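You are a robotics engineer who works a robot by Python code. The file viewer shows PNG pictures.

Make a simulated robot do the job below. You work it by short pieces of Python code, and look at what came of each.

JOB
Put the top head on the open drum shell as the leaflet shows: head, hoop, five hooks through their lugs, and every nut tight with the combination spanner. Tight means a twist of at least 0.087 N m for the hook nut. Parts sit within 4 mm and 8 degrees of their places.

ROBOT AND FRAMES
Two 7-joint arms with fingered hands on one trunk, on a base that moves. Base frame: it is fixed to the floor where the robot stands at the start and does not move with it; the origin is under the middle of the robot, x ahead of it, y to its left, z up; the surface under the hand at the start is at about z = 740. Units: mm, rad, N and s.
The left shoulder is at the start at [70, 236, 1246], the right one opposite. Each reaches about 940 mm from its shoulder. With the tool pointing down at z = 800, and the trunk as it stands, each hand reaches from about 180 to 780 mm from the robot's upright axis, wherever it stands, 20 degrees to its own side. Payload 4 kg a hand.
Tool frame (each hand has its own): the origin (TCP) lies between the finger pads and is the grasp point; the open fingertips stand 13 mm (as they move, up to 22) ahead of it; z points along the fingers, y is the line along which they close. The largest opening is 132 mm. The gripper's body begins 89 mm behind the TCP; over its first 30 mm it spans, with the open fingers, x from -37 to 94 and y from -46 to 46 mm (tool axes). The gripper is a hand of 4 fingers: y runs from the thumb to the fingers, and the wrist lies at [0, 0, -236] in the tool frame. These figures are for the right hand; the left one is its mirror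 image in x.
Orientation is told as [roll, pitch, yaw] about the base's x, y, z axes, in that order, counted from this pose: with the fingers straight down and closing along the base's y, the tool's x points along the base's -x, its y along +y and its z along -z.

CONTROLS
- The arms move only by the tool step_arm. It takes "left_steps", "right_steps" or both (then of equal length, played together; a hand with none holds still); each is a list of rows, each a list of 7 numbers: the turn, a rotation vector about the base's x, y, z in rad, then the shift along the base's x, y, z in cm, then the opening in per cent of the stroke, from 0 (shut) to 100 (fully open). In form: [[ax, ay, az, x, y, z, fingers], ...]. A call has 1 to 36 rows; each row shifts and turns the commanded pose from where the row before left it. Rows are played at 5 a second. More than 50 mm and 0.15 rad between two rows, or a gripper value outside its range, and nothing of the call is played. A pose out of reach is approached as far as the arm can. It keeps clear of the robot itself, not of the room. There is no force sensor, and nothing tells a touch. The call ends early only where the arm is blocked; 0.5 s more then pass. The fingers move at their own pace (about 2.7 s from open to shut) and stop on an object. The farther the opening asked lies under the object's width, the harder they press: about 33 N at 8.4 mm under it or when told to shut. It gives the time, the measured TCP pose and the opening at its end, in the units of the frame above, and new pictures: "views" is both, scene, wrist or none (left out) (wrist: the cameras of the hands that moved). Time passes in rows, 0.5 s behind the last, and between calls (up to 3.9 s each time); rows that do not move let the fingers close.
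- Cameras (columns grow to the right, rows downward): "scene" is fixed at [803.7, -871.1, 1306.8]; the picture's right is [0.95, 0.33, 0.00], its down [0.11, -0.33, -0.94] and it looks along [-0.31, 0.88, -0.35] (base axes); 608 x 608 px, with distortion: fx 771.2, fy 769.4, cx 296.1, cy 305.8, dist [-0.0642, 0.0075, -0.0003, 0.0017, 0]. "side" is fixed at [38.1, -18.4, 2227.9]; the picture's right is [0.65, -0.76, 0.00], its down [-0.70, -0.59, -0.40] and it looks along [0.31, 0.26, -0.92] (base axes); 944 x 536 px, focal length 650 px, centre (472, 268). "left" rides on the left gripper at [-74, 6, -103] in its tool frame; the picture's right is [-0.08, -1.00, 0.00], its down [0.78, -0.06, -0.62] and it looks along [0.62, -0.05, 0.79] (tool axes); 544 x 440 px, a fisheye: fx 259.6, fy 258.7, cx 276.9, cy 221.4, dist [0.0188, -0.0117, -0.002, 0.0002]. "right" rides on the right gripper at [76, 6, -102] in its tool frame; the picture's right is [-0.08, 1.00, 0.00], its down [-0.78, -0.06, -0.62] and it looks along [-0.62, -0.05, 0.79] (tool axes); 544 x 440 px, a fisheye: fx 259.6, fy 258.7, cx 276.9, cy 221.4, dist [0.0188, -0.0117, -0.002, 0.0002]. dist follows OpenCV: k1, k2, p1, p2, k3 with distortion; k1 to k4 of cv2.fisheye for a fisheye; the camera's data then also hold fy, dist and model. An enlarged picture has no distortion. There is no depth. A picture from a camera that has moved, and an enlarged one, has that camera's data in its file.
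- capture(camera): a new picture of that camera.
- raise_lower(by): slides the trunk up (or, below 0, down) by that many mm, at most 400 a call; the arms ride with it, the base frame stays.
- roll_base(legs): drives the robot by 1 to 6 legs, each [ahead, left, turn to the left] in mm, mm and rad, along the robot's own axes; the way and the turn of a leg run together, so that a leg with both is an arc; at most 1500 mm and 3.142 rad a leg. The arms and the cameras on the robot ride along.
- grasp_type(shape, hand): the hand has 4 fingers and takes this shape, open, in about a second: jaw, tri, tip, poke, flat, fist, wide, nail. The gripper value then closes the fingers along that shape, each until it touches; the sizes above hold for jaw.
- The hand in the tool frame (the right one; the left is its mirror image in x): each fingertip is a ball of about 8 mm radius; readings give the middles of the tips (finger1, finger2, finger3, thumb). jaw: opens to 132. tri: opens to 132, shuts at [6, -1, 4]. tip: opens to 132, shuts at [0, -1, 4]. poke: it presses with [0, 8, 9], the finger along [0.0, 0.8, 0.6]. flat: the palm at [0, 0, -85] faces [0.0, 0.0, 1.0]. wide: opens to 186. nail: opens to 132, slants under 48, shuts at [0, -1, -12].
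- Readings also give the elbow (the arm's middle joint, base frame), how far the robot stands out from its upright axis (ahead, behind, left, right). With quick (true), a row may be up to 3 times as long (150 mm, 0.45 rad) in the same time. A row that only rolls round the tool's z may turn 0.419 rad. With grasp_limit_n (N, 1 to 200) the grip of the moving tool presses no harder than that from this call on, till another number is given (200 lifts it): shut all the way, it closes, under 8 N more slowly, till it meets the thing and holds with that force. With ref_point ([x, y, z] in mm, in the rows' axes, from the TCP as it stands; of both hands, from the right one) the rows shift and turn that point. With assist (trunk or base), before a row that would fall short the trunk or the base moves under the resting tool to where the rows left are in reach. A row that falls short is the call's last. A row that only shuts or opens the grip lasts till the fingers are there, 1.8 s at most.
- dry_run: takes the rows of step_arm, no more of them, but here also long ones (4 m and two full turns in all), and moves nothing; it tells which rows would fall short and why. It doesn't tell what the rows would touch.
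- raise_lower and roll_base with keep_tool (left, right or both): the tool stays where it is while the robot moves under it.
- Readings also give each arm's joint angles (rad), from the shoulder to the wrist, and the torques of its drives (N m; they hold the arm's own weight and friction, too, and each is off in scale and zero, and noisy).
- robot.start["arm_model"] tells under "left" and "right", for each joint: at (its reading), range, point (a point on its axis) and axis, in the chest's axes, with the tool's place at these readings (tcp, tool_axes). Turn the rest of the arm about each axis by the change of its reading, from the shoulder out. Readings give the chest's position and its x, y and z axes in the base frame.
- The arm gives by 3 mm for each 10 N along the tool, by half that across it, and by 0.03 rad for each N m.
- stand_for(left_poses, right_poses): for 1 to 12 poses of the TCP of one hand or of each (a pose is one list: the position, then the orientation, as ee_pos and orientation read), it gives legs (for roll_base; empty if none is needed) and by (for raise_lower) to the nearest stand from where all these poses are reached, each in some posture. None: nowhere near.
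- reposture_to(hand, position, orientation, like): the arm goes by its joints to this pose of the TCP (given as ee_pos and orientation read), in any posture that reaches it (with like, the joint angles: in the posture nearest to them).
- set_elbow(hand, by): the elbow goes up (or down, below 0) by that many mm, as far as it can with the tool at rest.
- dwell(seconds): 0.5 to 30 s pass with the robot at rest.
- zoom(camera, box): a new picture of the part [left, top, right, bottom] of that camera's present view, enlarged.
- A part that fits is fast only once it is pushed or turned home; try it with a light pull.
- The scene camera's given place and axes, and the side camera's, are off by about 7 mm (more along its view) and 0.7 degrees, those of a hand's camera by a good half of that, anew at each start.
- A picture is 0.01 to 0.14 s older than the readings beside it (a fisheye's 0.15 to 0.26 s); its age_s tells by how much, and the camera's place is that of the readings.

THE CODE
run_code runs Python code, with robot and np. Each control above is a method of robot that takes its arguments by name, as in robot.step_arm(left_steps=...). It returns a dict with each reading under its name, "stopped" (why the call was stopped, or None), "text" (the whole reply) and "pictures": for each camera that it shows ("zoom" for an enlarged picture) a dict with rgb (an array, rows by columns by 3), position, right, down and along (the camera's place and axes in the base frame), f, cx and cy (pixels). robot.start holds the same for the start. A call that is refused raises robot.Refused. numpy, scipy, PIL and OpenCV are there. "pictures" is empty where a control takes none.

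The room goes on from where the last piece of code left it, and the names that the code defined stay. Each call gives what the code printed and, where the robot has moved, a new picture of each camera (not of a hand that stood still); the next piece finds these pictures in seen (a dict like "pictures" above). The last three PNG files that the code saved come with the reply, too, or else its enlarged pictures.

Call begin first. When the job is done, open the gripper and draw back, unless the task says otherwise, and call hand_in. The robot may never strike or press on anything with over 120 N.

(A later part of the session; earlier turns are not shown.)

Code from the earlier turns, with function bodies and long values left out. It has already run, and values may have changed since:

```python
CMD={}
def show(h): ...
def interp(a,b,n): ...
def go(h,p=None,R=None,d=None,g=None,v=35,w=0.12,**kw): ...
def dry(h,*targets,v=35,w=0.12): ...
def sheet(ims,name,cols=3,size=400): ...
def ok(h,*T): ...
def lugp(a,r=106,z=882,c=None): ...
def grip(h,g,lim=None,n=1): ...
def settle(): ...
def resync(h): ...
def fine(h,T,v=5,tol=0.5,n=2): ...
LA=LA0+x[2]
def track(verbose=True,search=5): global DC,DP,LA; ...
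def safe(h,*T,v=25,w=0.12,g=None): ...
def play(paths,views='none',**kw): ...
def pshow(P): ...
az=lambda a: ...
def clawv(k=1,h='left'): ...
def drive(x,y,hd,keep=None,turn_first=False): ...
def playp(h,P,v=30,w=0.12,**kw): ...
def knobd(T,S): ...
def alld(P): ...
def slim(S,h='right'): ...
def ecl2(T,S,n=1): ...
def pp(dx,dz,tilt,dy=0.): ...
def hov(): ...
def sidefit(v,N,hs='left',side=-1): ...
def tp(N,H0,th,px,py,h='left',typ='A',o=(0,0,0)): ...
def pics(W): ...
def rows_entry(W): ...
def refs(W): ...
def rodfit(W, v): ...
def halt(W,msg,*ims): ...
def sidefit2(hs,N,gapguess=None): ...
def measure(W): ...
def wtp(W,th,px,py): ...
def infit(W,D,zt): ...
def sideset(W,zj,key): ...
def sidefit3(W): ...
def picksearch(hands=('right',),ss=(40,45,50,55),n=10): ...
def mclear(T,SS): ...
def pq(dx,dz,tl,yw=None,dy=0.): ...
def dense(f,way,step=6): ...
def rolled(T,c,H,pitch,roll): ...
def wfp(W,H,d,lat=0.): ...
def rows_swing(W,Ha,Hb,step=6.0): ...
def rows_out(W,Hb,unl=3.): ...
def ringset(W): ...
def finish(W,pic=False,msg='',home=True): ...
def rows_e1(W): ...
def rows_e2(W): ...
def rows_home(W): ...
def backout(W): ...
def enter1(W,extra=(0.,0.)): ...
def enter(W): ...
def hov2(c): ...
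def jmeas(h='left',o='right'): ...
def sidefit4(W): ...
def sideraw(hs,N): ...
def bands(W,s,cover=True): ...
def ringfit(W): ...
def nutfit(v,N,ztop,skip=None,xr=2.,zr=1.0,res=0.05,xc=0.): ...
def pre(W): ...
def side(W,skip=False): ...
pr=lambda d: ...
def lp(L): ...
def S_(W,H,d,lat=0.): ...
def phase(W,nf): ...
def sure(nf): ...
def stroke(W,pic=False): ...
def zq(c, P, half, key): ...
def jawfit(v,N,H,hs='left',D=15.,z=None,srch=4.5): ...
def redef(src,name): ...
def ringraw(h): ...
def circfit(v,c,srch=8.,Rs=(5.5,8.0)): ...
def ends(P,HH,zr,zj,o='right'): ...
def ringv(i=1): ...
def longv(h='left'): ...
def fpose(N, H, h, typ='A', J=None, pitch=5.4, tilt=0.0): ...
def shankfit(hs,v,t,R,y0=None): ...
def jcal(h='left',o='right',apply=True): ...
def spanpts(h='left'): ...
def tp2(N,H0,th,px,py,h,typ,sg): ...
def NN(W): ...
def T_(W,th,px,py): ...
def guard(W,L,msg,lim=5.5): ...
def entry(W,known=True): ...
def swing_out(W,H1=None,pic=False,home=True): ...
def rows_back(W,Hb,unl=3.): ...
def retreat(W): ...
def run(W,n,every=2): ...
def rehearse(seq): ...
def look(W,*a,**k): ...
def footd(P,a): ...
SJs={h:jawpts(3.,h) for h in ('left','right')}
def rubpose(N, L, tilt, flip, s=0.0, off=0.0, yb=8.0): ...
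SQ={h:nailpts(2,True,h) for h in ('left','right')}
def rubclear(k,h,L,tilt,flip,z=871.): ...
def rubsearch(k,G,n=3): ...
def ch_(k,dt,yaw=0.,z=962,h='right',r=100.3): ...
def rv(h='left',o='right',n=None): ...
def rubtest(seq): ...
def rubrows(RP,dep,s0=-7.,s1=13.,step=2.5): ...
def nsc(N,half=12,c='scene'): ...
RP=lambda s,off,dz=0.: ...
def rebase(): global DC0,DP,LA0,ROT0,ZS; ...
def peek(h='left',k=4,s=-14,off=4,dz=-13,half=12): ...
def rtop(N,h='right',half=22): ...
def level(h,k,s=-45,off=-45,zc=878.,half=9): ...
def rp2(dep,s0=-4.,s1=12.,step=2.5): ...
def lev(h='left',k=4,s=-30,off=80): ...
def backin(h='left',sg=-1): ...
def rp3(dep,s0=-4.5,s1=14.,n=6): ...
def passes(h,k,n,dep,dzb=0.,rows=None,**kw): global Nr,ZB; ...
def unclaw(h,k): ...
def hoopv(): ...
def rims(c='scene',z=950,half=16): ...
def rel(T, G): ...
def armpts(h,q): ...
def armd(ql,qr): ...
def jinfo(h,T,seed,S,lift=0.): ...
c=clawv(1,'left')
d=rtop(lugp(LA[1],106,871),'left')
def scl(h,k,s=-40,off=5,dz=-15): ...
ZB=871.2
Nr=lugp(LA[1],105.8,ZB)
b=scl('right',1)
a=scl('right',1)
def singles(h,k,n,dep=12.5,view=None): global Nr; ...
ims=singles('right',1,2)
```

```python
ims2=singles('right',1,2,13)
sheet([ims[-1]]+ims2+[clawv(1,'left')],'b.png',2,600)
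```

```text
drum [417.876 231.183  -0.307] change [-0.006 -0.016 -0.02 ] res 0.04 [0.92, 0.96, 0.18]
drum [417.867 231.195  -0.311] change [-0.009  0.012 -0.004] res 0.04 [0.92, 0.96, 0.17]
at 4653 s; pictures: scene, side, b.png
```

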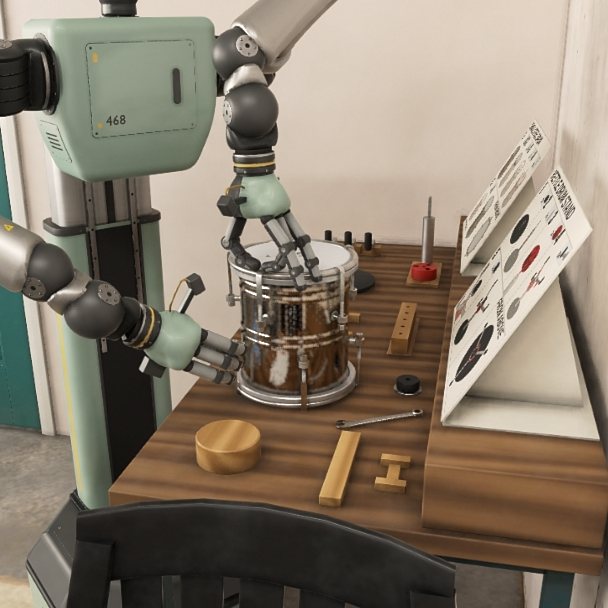

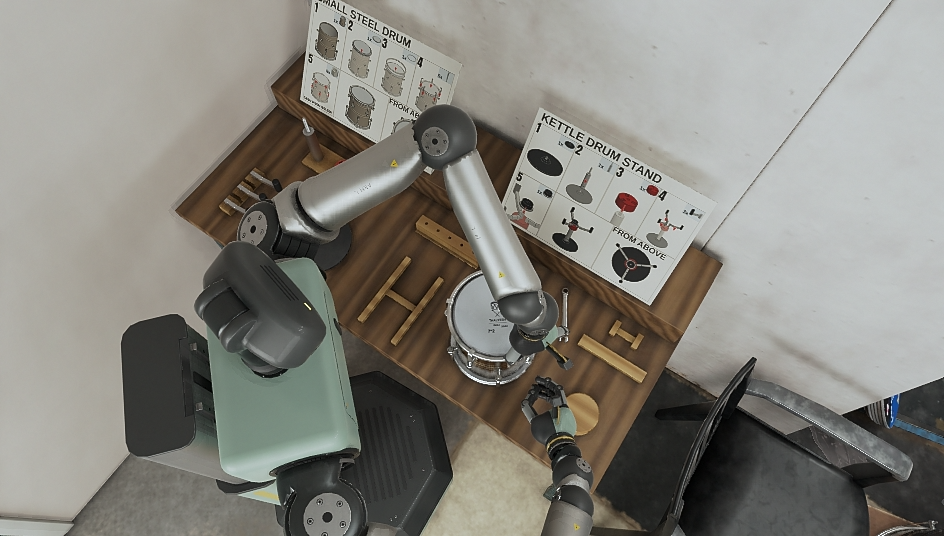

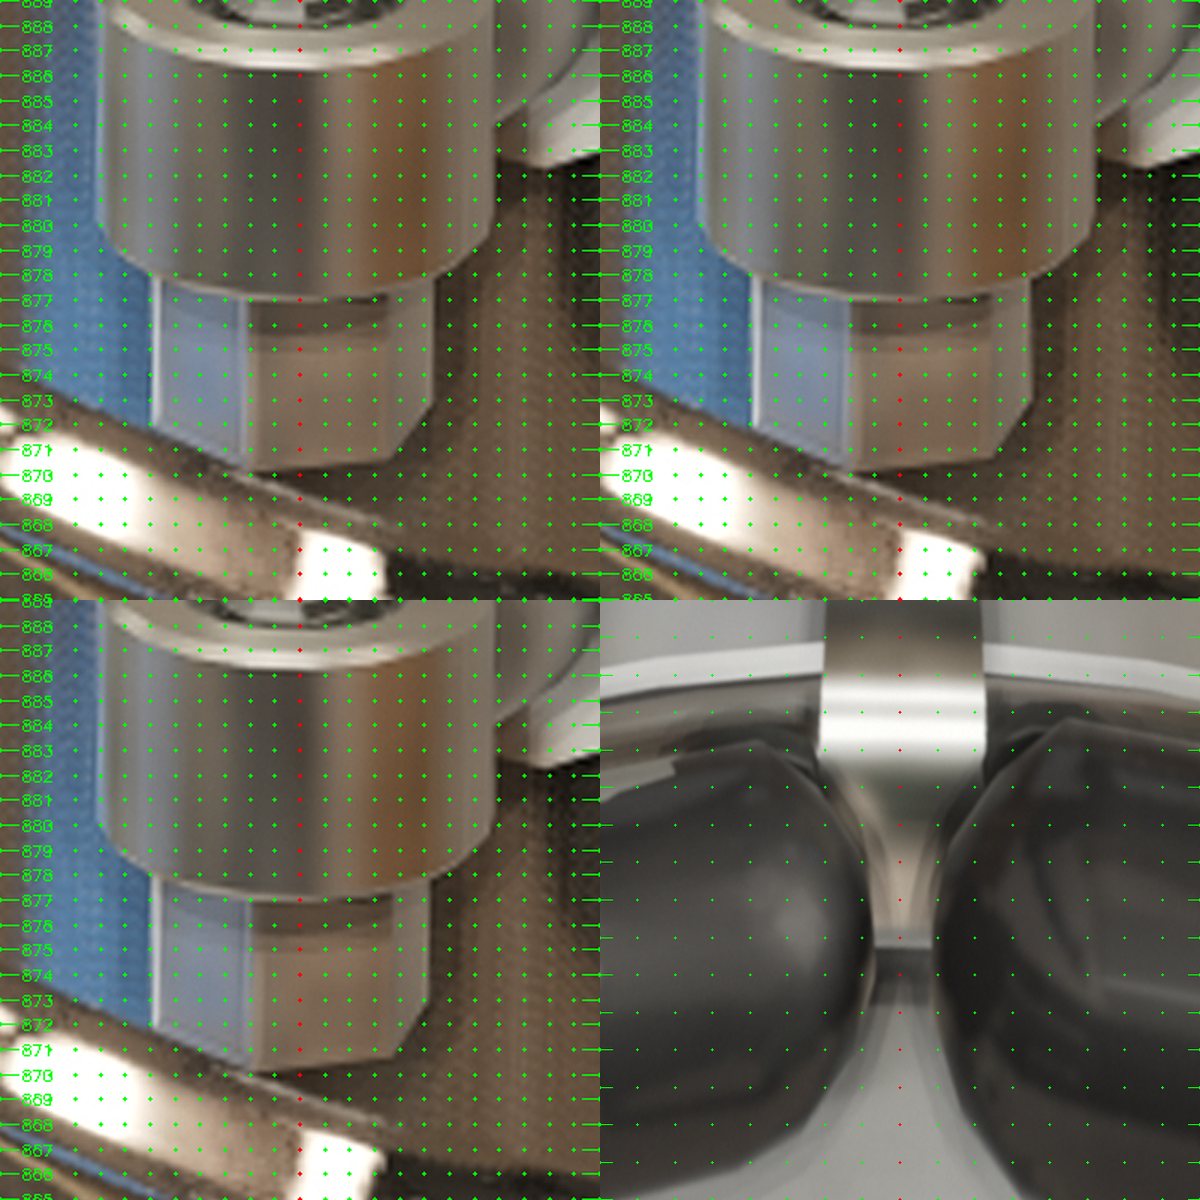

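```python
go('right',*RP(-90,10,15),v=30)
a=unclaw('left',1)
go('left',*ch_(1,0,0,z=1040,h='left'),v=30); go('left',d=[30,100,10],v=35); resync('left')
go('right',*RP(-90,10,190),v=35); resync('right'); track()
G2=(0,120,15)
ZB=870.3; Nr=lugp(LA[2],105.8,ZB); Lr=LA[2]-28
TL2=ch_(2,0,0,z=1060,h='left'); TL2=(TL2[0]+[-40,110,0],TL2[1]); TR2=RP(-80,10,185)
print(rel(TL2,G2)[0],rel(TR2,G2)[0])
PL_=jinfo('left',rel(TL2,G2),[2.0,-0.1,-2.1,1.5,-1.1,0.4,-2.3],[SQ['left']]); print(dry('left',*PL_)[:40])
PR_=jinfo('right',rel(TR2,G2),[1.3,0.8,-1.8,1.4,-0.7,0.8,2.1],[SJs['right']]); pshow(PR_); print(dry('right',*PR_)[:40])
sheet([a,nsc(lugp(LA[1],106,877))],'b.png',2,600)
```

```text
drum [417.872 231.186  -0.311] change [ 0.004 -0.009 -0.   ] res 0.04 [0.92, 0.97, 0.18]
drum [417.866 231.237  -0.286] change [-0.006  0.051  0.025] res 0.04 [0.92, 0.97, 0.97]
[ 438.287  152.972 1060.   ] [ 369.707  -51.256 1038.444]
left q1 [ 2.28  0.22 -2.08  1.8  -1.13  0.56 -2.36] 0.0 0.34 clear (80.3, 'hook2', 59) arm-arm 155 zmin 1056
every row is in reach
left fingertips at
right q1 [ 1.71  0.78 -1.83  1.3  -1.08  1.11  2.  ] 0.0 0.39 clear (123.9, 'hook1', 63) arm-arm 218 zmin 1020
[ 353.    4. 1027.] z [ 0.42  0.71 -0.57] x [0.28 0.5  0.82] wrist [ 254. -162. 1162.]
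[ 357.  -19. 1020.] z [ 0.33  0.74 -0.59] x [0.24 0.53 0.81] wrist [ 278. -193. 1158.]
[ 361.  -38. 1024.] z [ 0.27  0.77 -0.57] x [0.2  0.54 0.82] wrist [ 297. -221. 1159.]
[ 370.  -51. 1038.] z [ 0.24  0.81 -0.53] x [0.15 0.51 0.85] wrist [ 314. -243. 1164.]
every row is in reach
right fingertips a
at 4674 s; pictures: scene, right, left, side, b.png
```

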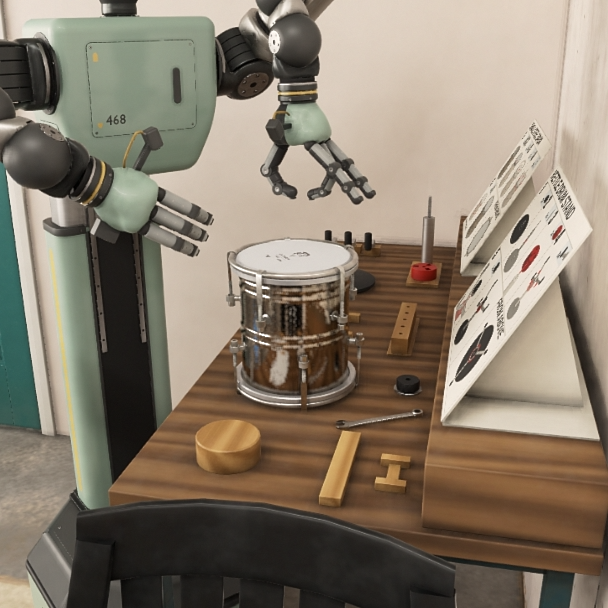

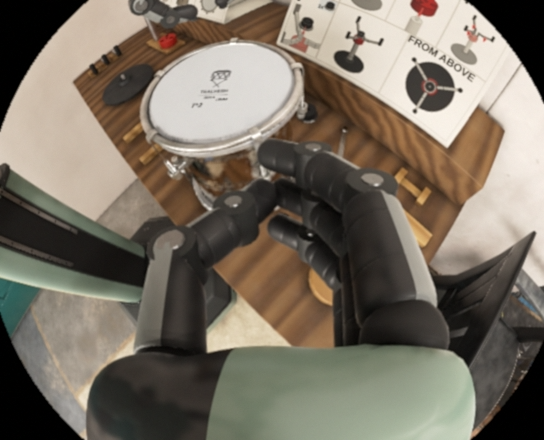

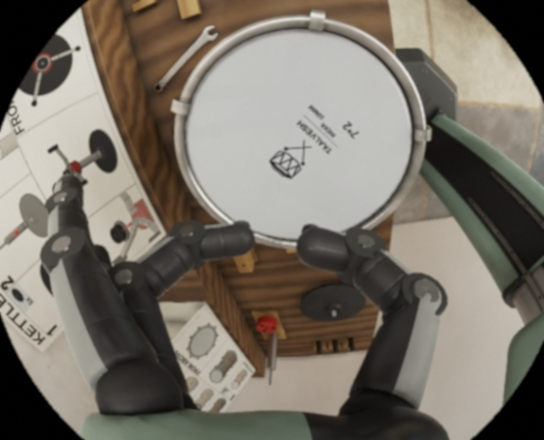

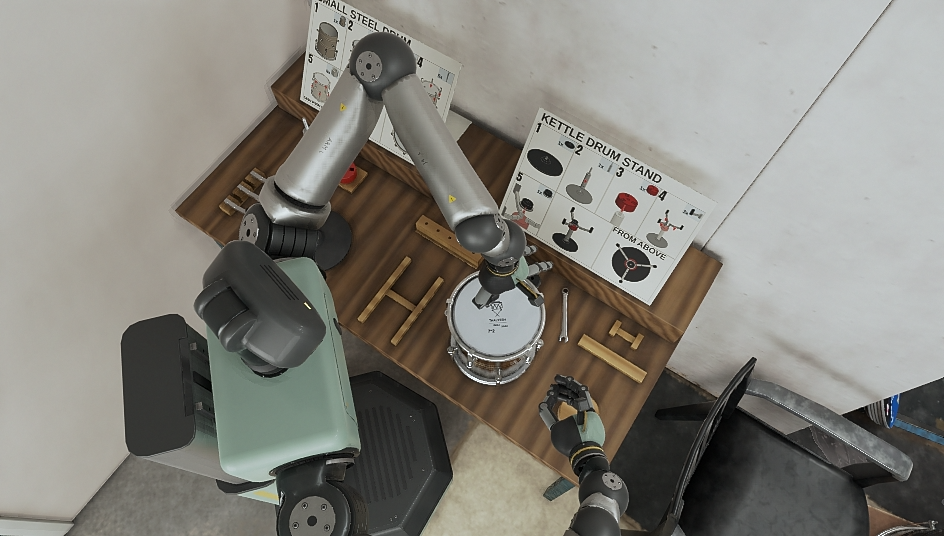

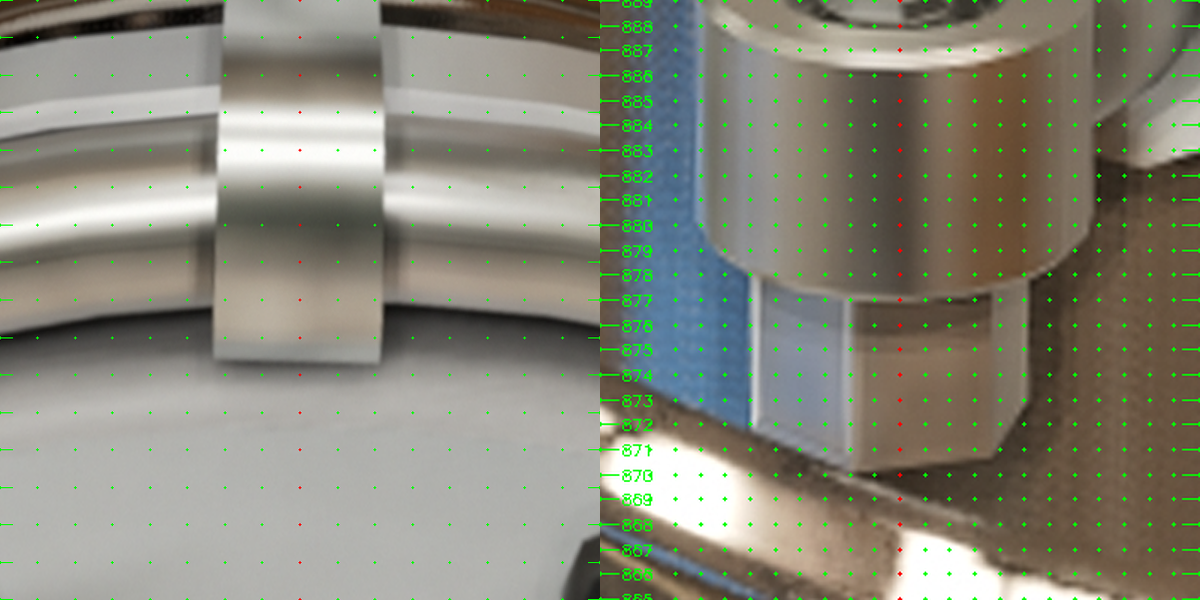

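```python
playp('right',PR_,v=35); playp('left',PL_,v=35)
drive(0,400,-10); drive(0,120,15); show('left'); show('right'); track()
safe('left',ch_(2,0,0,z=1030,h='left'),ch_(2,0,0,z=985,h='left'),v=30); resync('left')
P=interp(CMD['right'],RP(-70,10,15),6); print([mclear(x,[SJs['right']]) for x in P+[RP(-20,8),RP(0,4),RP(14,2)]])
assert ok('right',*P,RP(0,0)); playp('right',P); resync('right'); show('right')
fine('left',ch_(2,-1.5,0,z=970,h='left'),v=10,n=1); show('left')
sheet([clawv(2,'left'),nsc(lugp(LA[2],106,877))],'b.png',2,600)
```

```text
base None [-1.2, 399.3, -0.174] [2.3, 396.8, 1239.4] {}
base None [-0.3, 118.5, 0.262] [3.7, 116.0, 1240.8] {}
left pos [ 467.8  288.7 1060.1] ori [  3.151  -0.115 -27.674] w 18.9 err [-0.032 -0.578  0.477] [0. 0. 0.] q [ 2.3    0.204 -2.093  1.822 -1.094  0.562 -2.325]
right pos [ 581.5  109.2 1040.5] ori [  0.057  57.811 -55.978] w 0.0 err [ 0.598 -1.458  0.033] [0. 0. 0.] q [ 1.806  0.805 -1.998  1.389 -0.827  1.148  2.182]
drum [417.89  231.241  -0.291] change [ 0.025  0.004 -0.006] res 0.06 [0.88, 0.87, 0.97]
[(87.3, 'hook2', 15), (72.9, 'hook2', 63), (65.4, 'hook2', 63), (63.7, 'hook2', 63), (61.8, 'lug2', 63), (42.8, 'shelf', 25), (17.2, 'lug2', 48), (8.1, 'lug2', 48), (2.7, 'bead', 15)]
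right pos [577.  124.2 867.1] ori [ -0.172  57.983 -55.52 ] w 0.0 err [ 0.301  0.545 -0.794] [0. 0. 0.] q [ 1.47   0.66  -2.014  1.159 -0.688  1.089  2.025]
left pos [506.7 185.4 969.3] ori [  2.807  -0.344 -27.33 ] w 18.9 err [-0.06   0.661 -0.7  ] [-0.329 -0.216  0.208] q [ 2.08  -0.103 -2.1    1.553 -1.031  0.478 -2.227]
at 4706 s; pictures: scene, right, left, side, b.png
```

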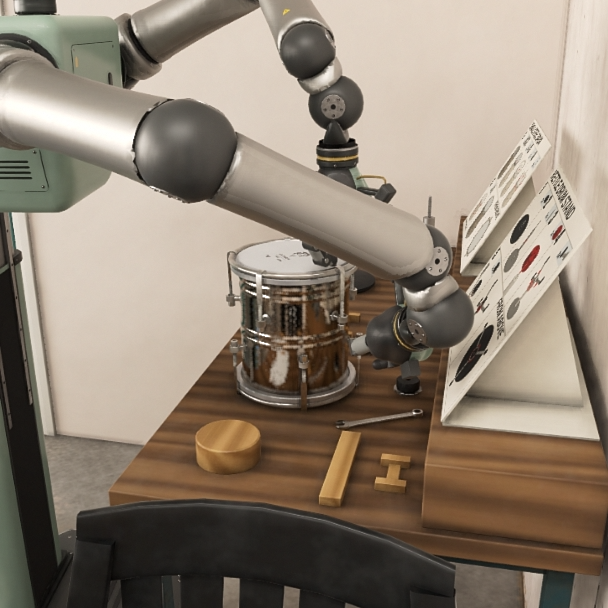

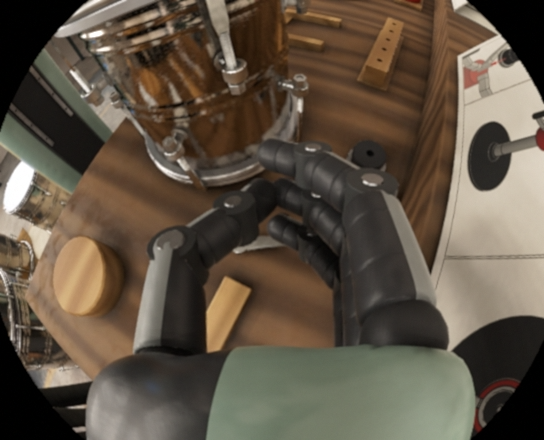

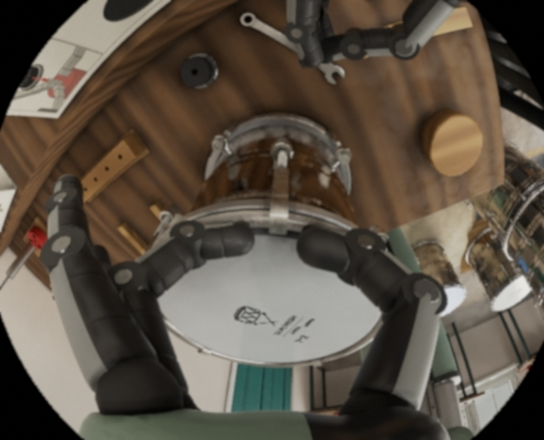

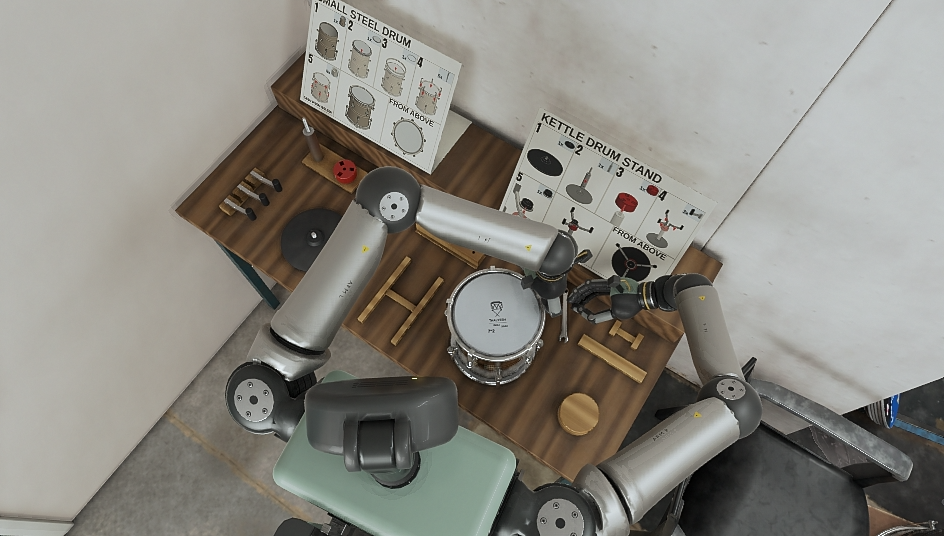

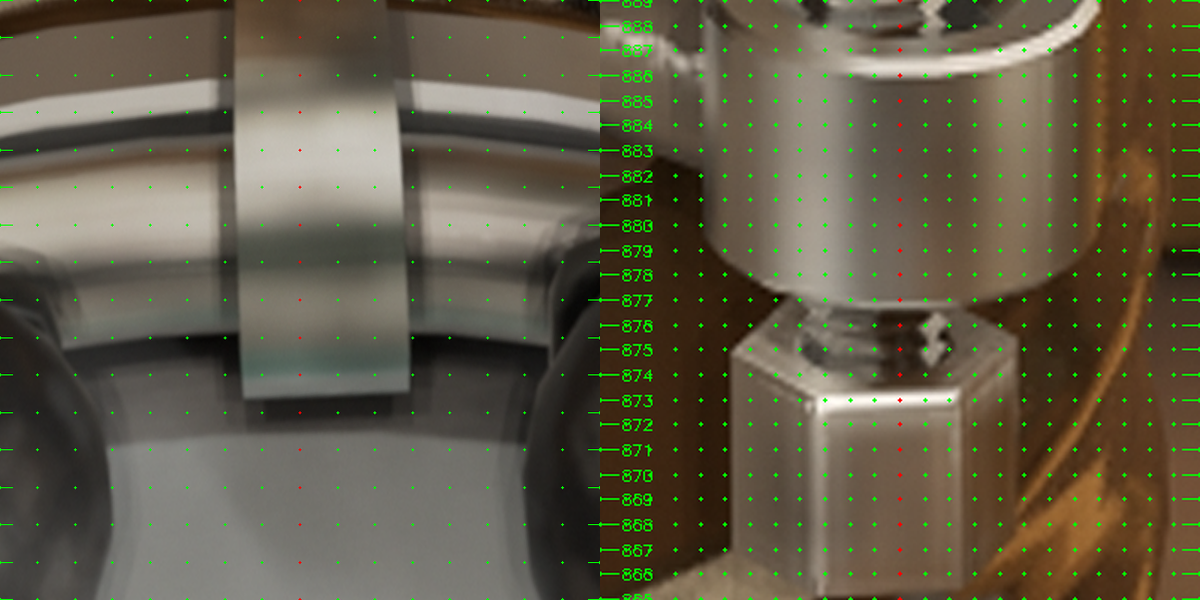

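```python
fine('left',ch_(2,-1.5,0,z=962.5,h='left',r=99.5),v=5); a=clawv(2,'left')
grip('left',0,7); settle()
go('left',*ch_(2,-0.5,-2,z=962.5,h='left',r=101.0),v=1,w=0.02); b=clawv(2,'left')
go('left',d=[0,0,-2.6],v=2); show('left'); track()
ZB=870.0; Nr=lugp(LA[2],105.8,ZB); backin('right'); d=rtop(lugp(LA[2],106,871),'left')
passes('right',2,2,13,0.25); e=scl('right',2,-60,10,10)
sheet([a,b,d,e,clawv(2,'left')],'b.png',3,400)
```

```text
left pos [505.7 184.8 961.4] ori [  2.75   -0.229 -29.565] w 2.4 err [-2.184 -0.48   1.5  ] [-0.33  -0.076 -0.027] q [ 2.068 -0.113 -2.115  1.543 -1.018  0.475 -2.267]
drum [417.93 231.22  -0.29] change [ 0.039 -0.02   0.001] res 0.05 [0.88, 0.94, 0.93]
drum [413.585 232.647  -0.708] change [-4.344  1.426 -0.418] res 0.06 [0.79, 0.91, 0.9]
slid
at 4743 s; pictures: scene, right, left, side, b.png
```

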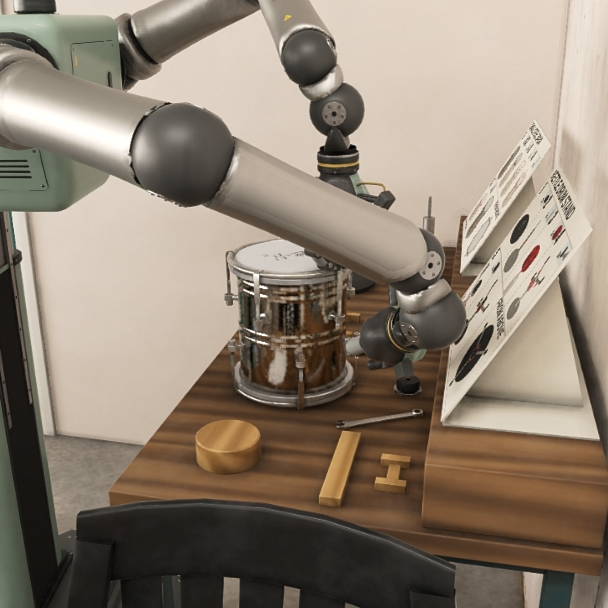

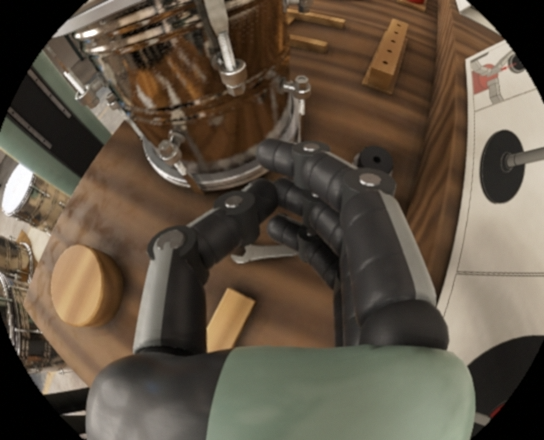

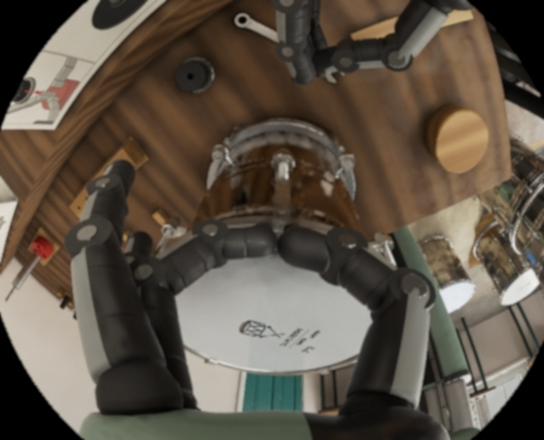

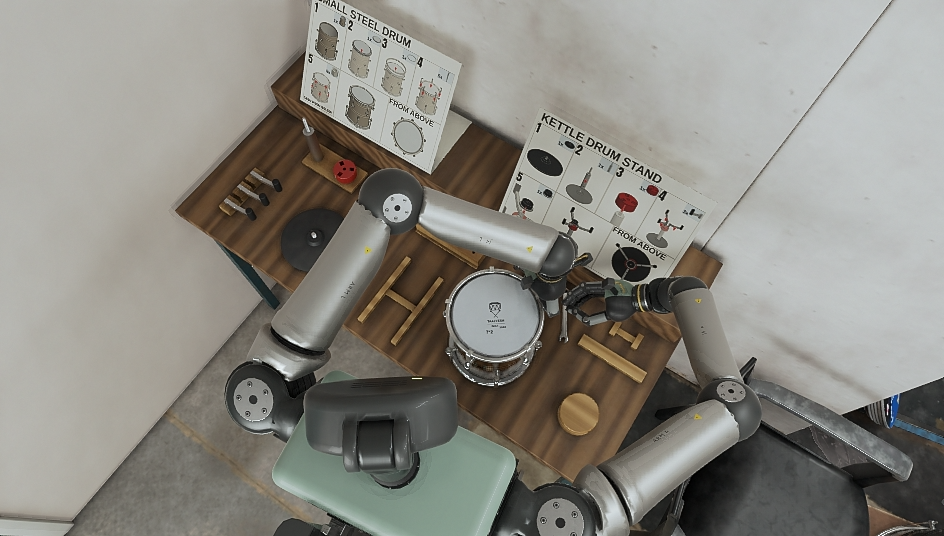

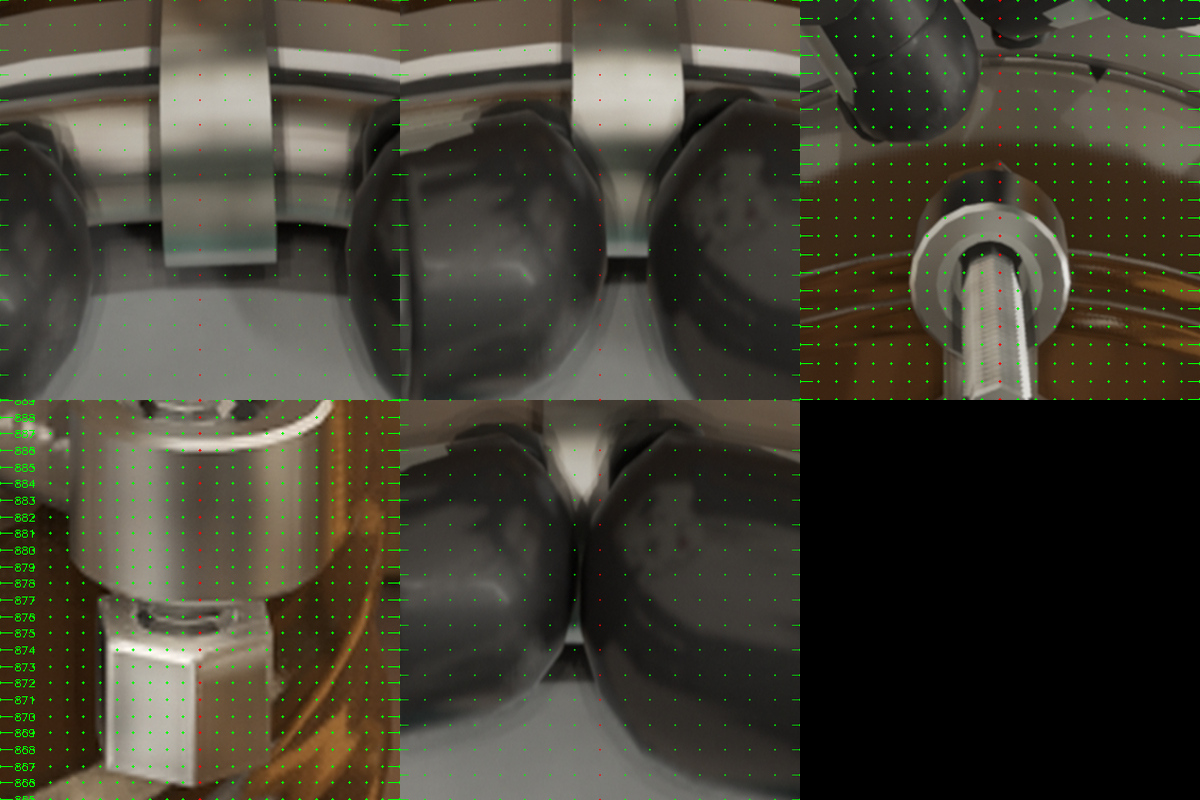

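```python
show('left'); a=unclaw('left',2)
fine('left',ch_(2,-0.5,0,z=968,h='left',r=99.5),v=10,n=1); b=clawv(2,'left')
sheet([a,b]+rims('scene',945,22)[:1]+[hoopv()],'b.png',2,600)
```

```text
left pos [508.  185.6 960.2] ori [  2.75   -0.229 -29.565] w 0.4 err [0.116 0.32  0.3  ] [-0.33  -0.076 -0.027] q [ 2.066 -0.113 -2.119  1.543 -1.016  0.471 -2.267]
drum [413.71  232.619  -0.715] change [ 0.124 -0.027 -0.007] res 0.08 [0.78, 0.89, 0.94]
at 4762 s; pictures: scene, left, side, b.png
```

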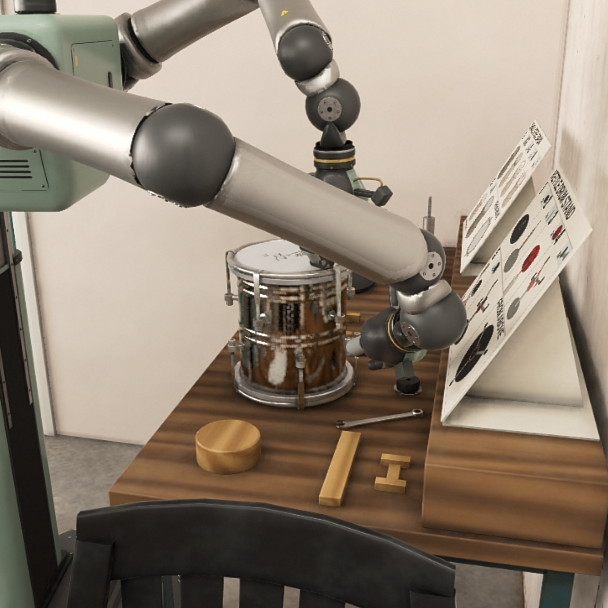

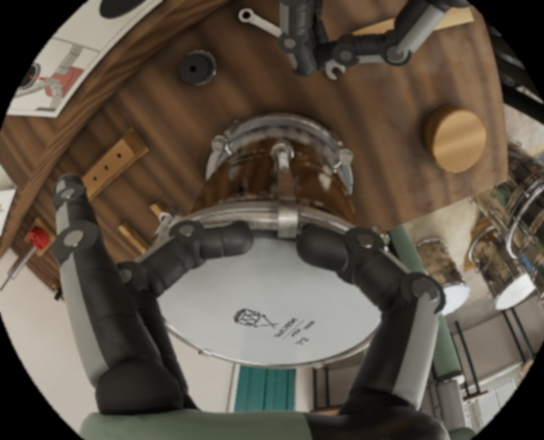

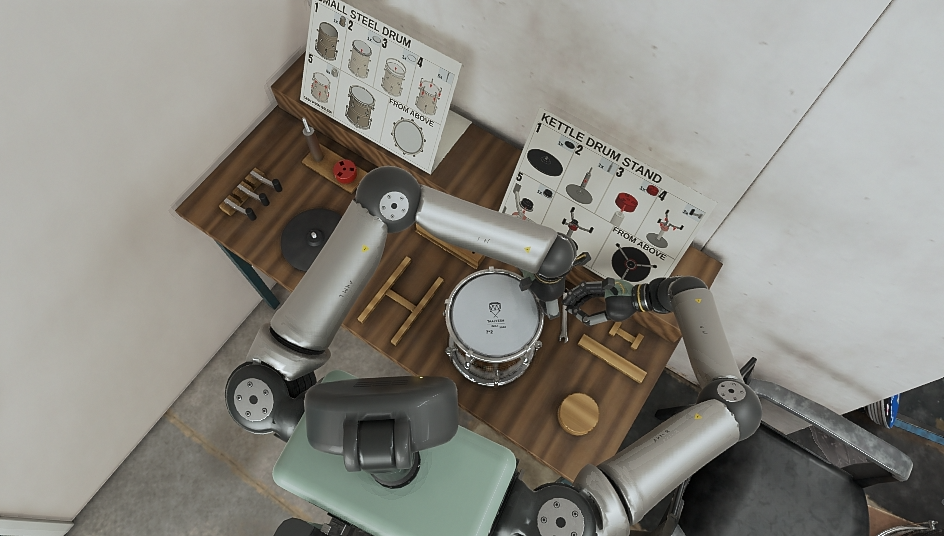

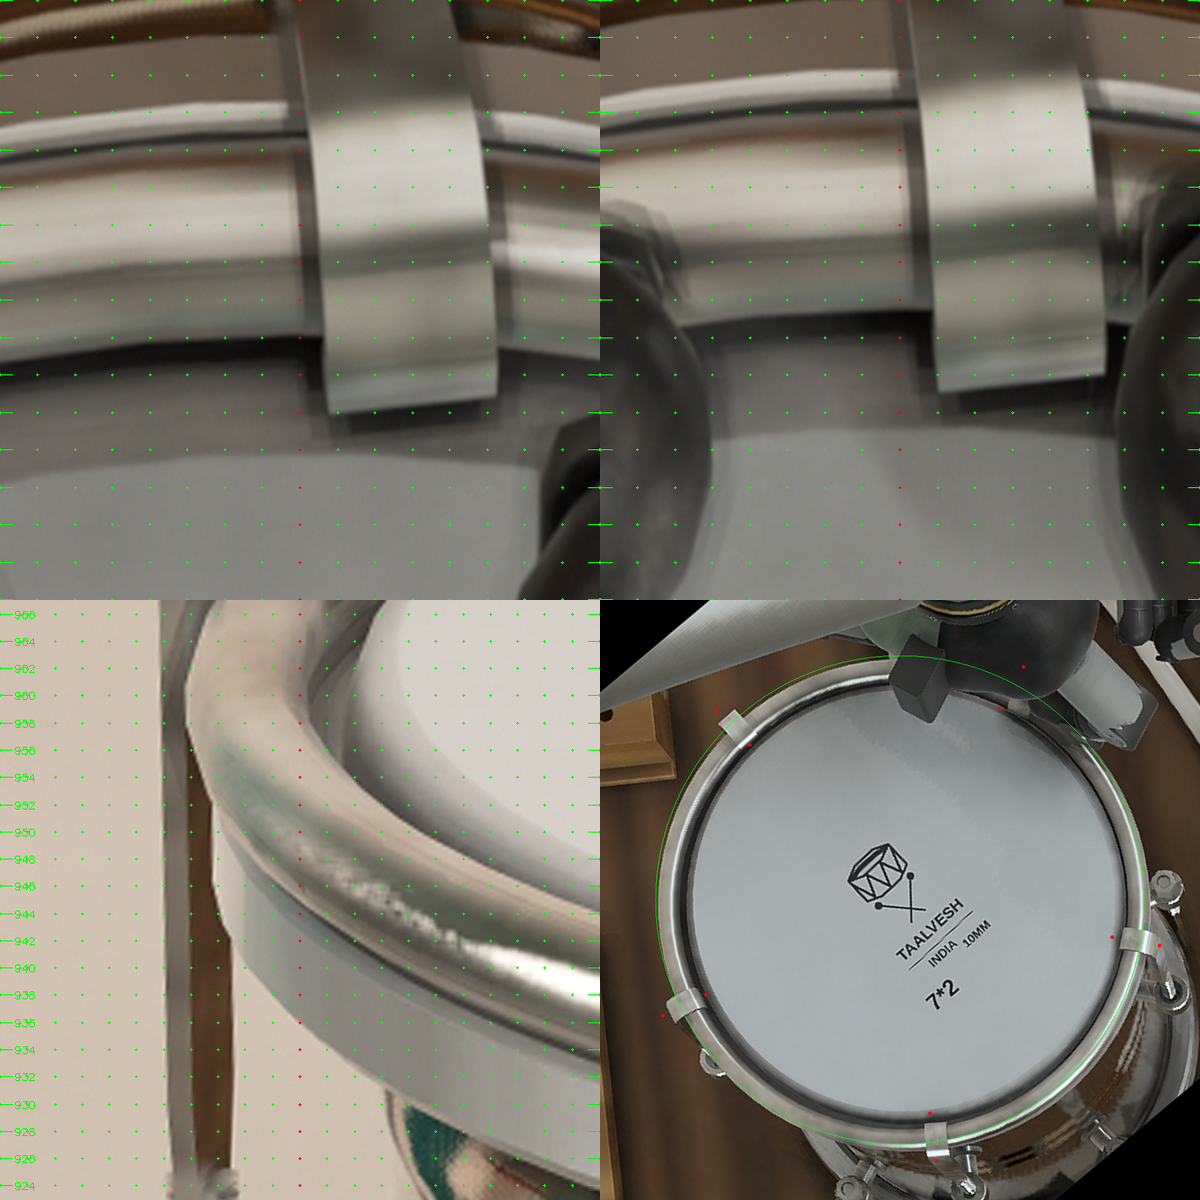

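```python
fine('left',ch_(2,-6.0,2,z=968,h='left',r=99.5),v=6,n=1)
fine('left',ch_(2,-6.0,2,z=962.5,h='left',r=99.5),v=4); a=clawv(2,'left')
grip('left',0,7); settle(); b=clawv(2,'left')
go('left',*ch_(2,-0.3,-2,z=962.8,h='left',r=99.5),v=1.2,w=0.02); c=clawv(2,'left'); show('left'); track()
sheet([a,b,c,nsc(lugp(LA[2],106,877))],'b.png',2,600)
```

```text
left pos [500.8 186.6 964. ] ori [  2.807   0.115 -29.507] w 1.3 err [-1.33  -0.274  1.2  ] [-0.11   0.195  0.455] q [ 2.075 -0.098 -2.105  1.576 -1.023  0.463 -2.25 ]
drum [413.702 232.62   -0.711] change [-0.007  0.001  0.004] res 0.08 [0.79, 0.89, 0.91]
at 4784 s; pictures: scene, left, side, b.png
```

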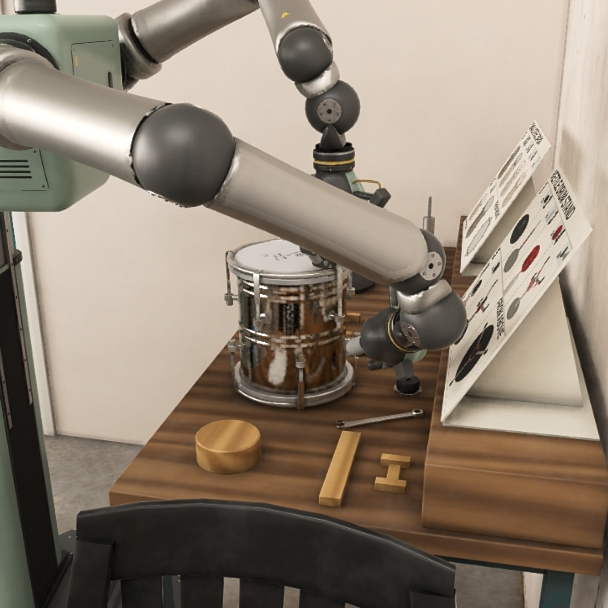

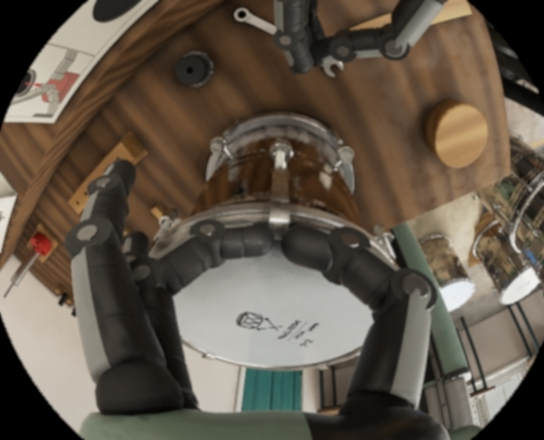

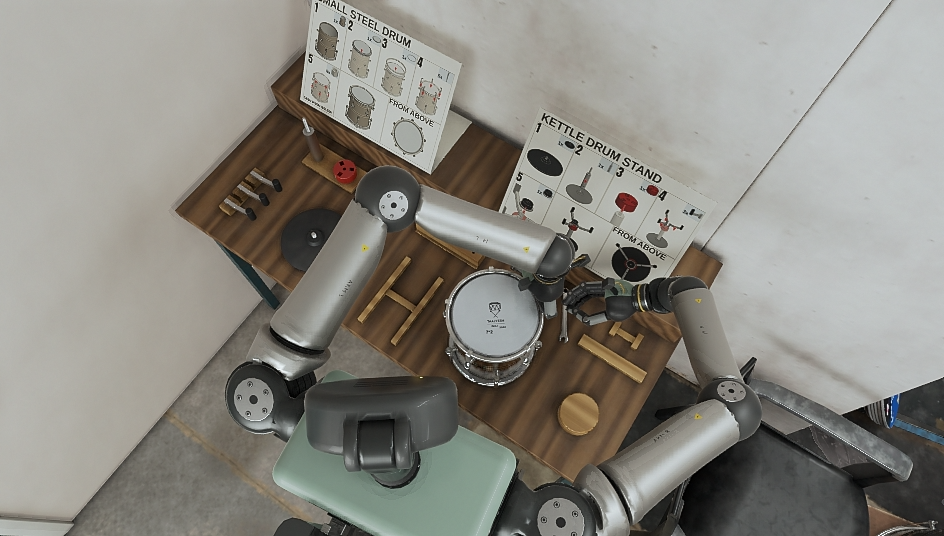

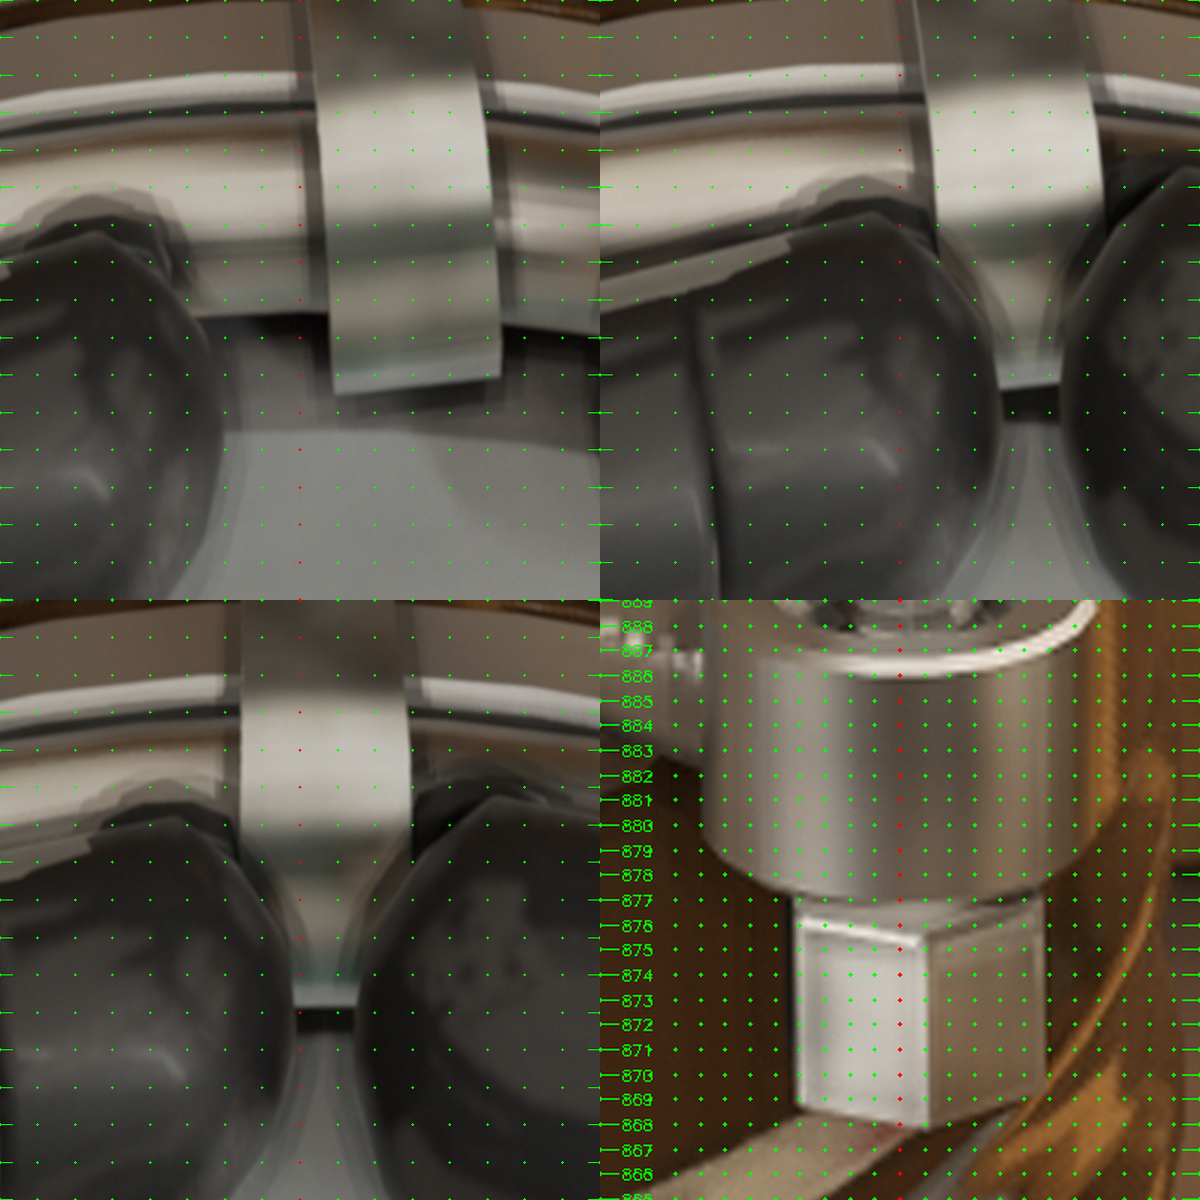

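```python
go('left',d=1.0*az(LA[2]+90)+0.8*az(LA[2]),v=1); go('left',d=[0,0,-2],v=1.5); a=nsc(lugp(LA[2],106,877)); show('left')
go('left',d=[0,0,-2],v=1.5); b=nsc(lugp(LA[2],106,877)); show('left'); c=clawv(2,'left'); track()
Nr=lugp(LA[2],105.8,ZB); backin('right'); d=rtop(lugp(LA[2],106,871),'left')
sheet([a,b,c,d],'b.png',2,600)
```

```text
left pos [501.4 187.6 961.9] ori [  2.865  -0.115 -29.393] w 1.6 err [-1.905  0.218  1.1  ] [-0.174 -0.033  0.569] q [ 2.07  -0.098 -2.11   1.571 -1.019  0.463 -2.255]
left pos [501.6 186.8 961.1] ori [  2.75   -0.172 -29.737] w 2.0 err [-1.705 -0.582  2.3  ] [-0.302 -0.025  0.225] q [ 2.07  -0.096 -2.11   1.576 -1.018  0.457 -2.257]
drum [413.75  232.596  -0.719] change [ 0.047 -0.025 -0.007] res 0.09 [0.78, 0.89, 0.92]
at 4800 s; pictures: scene, right, side, b.png
```

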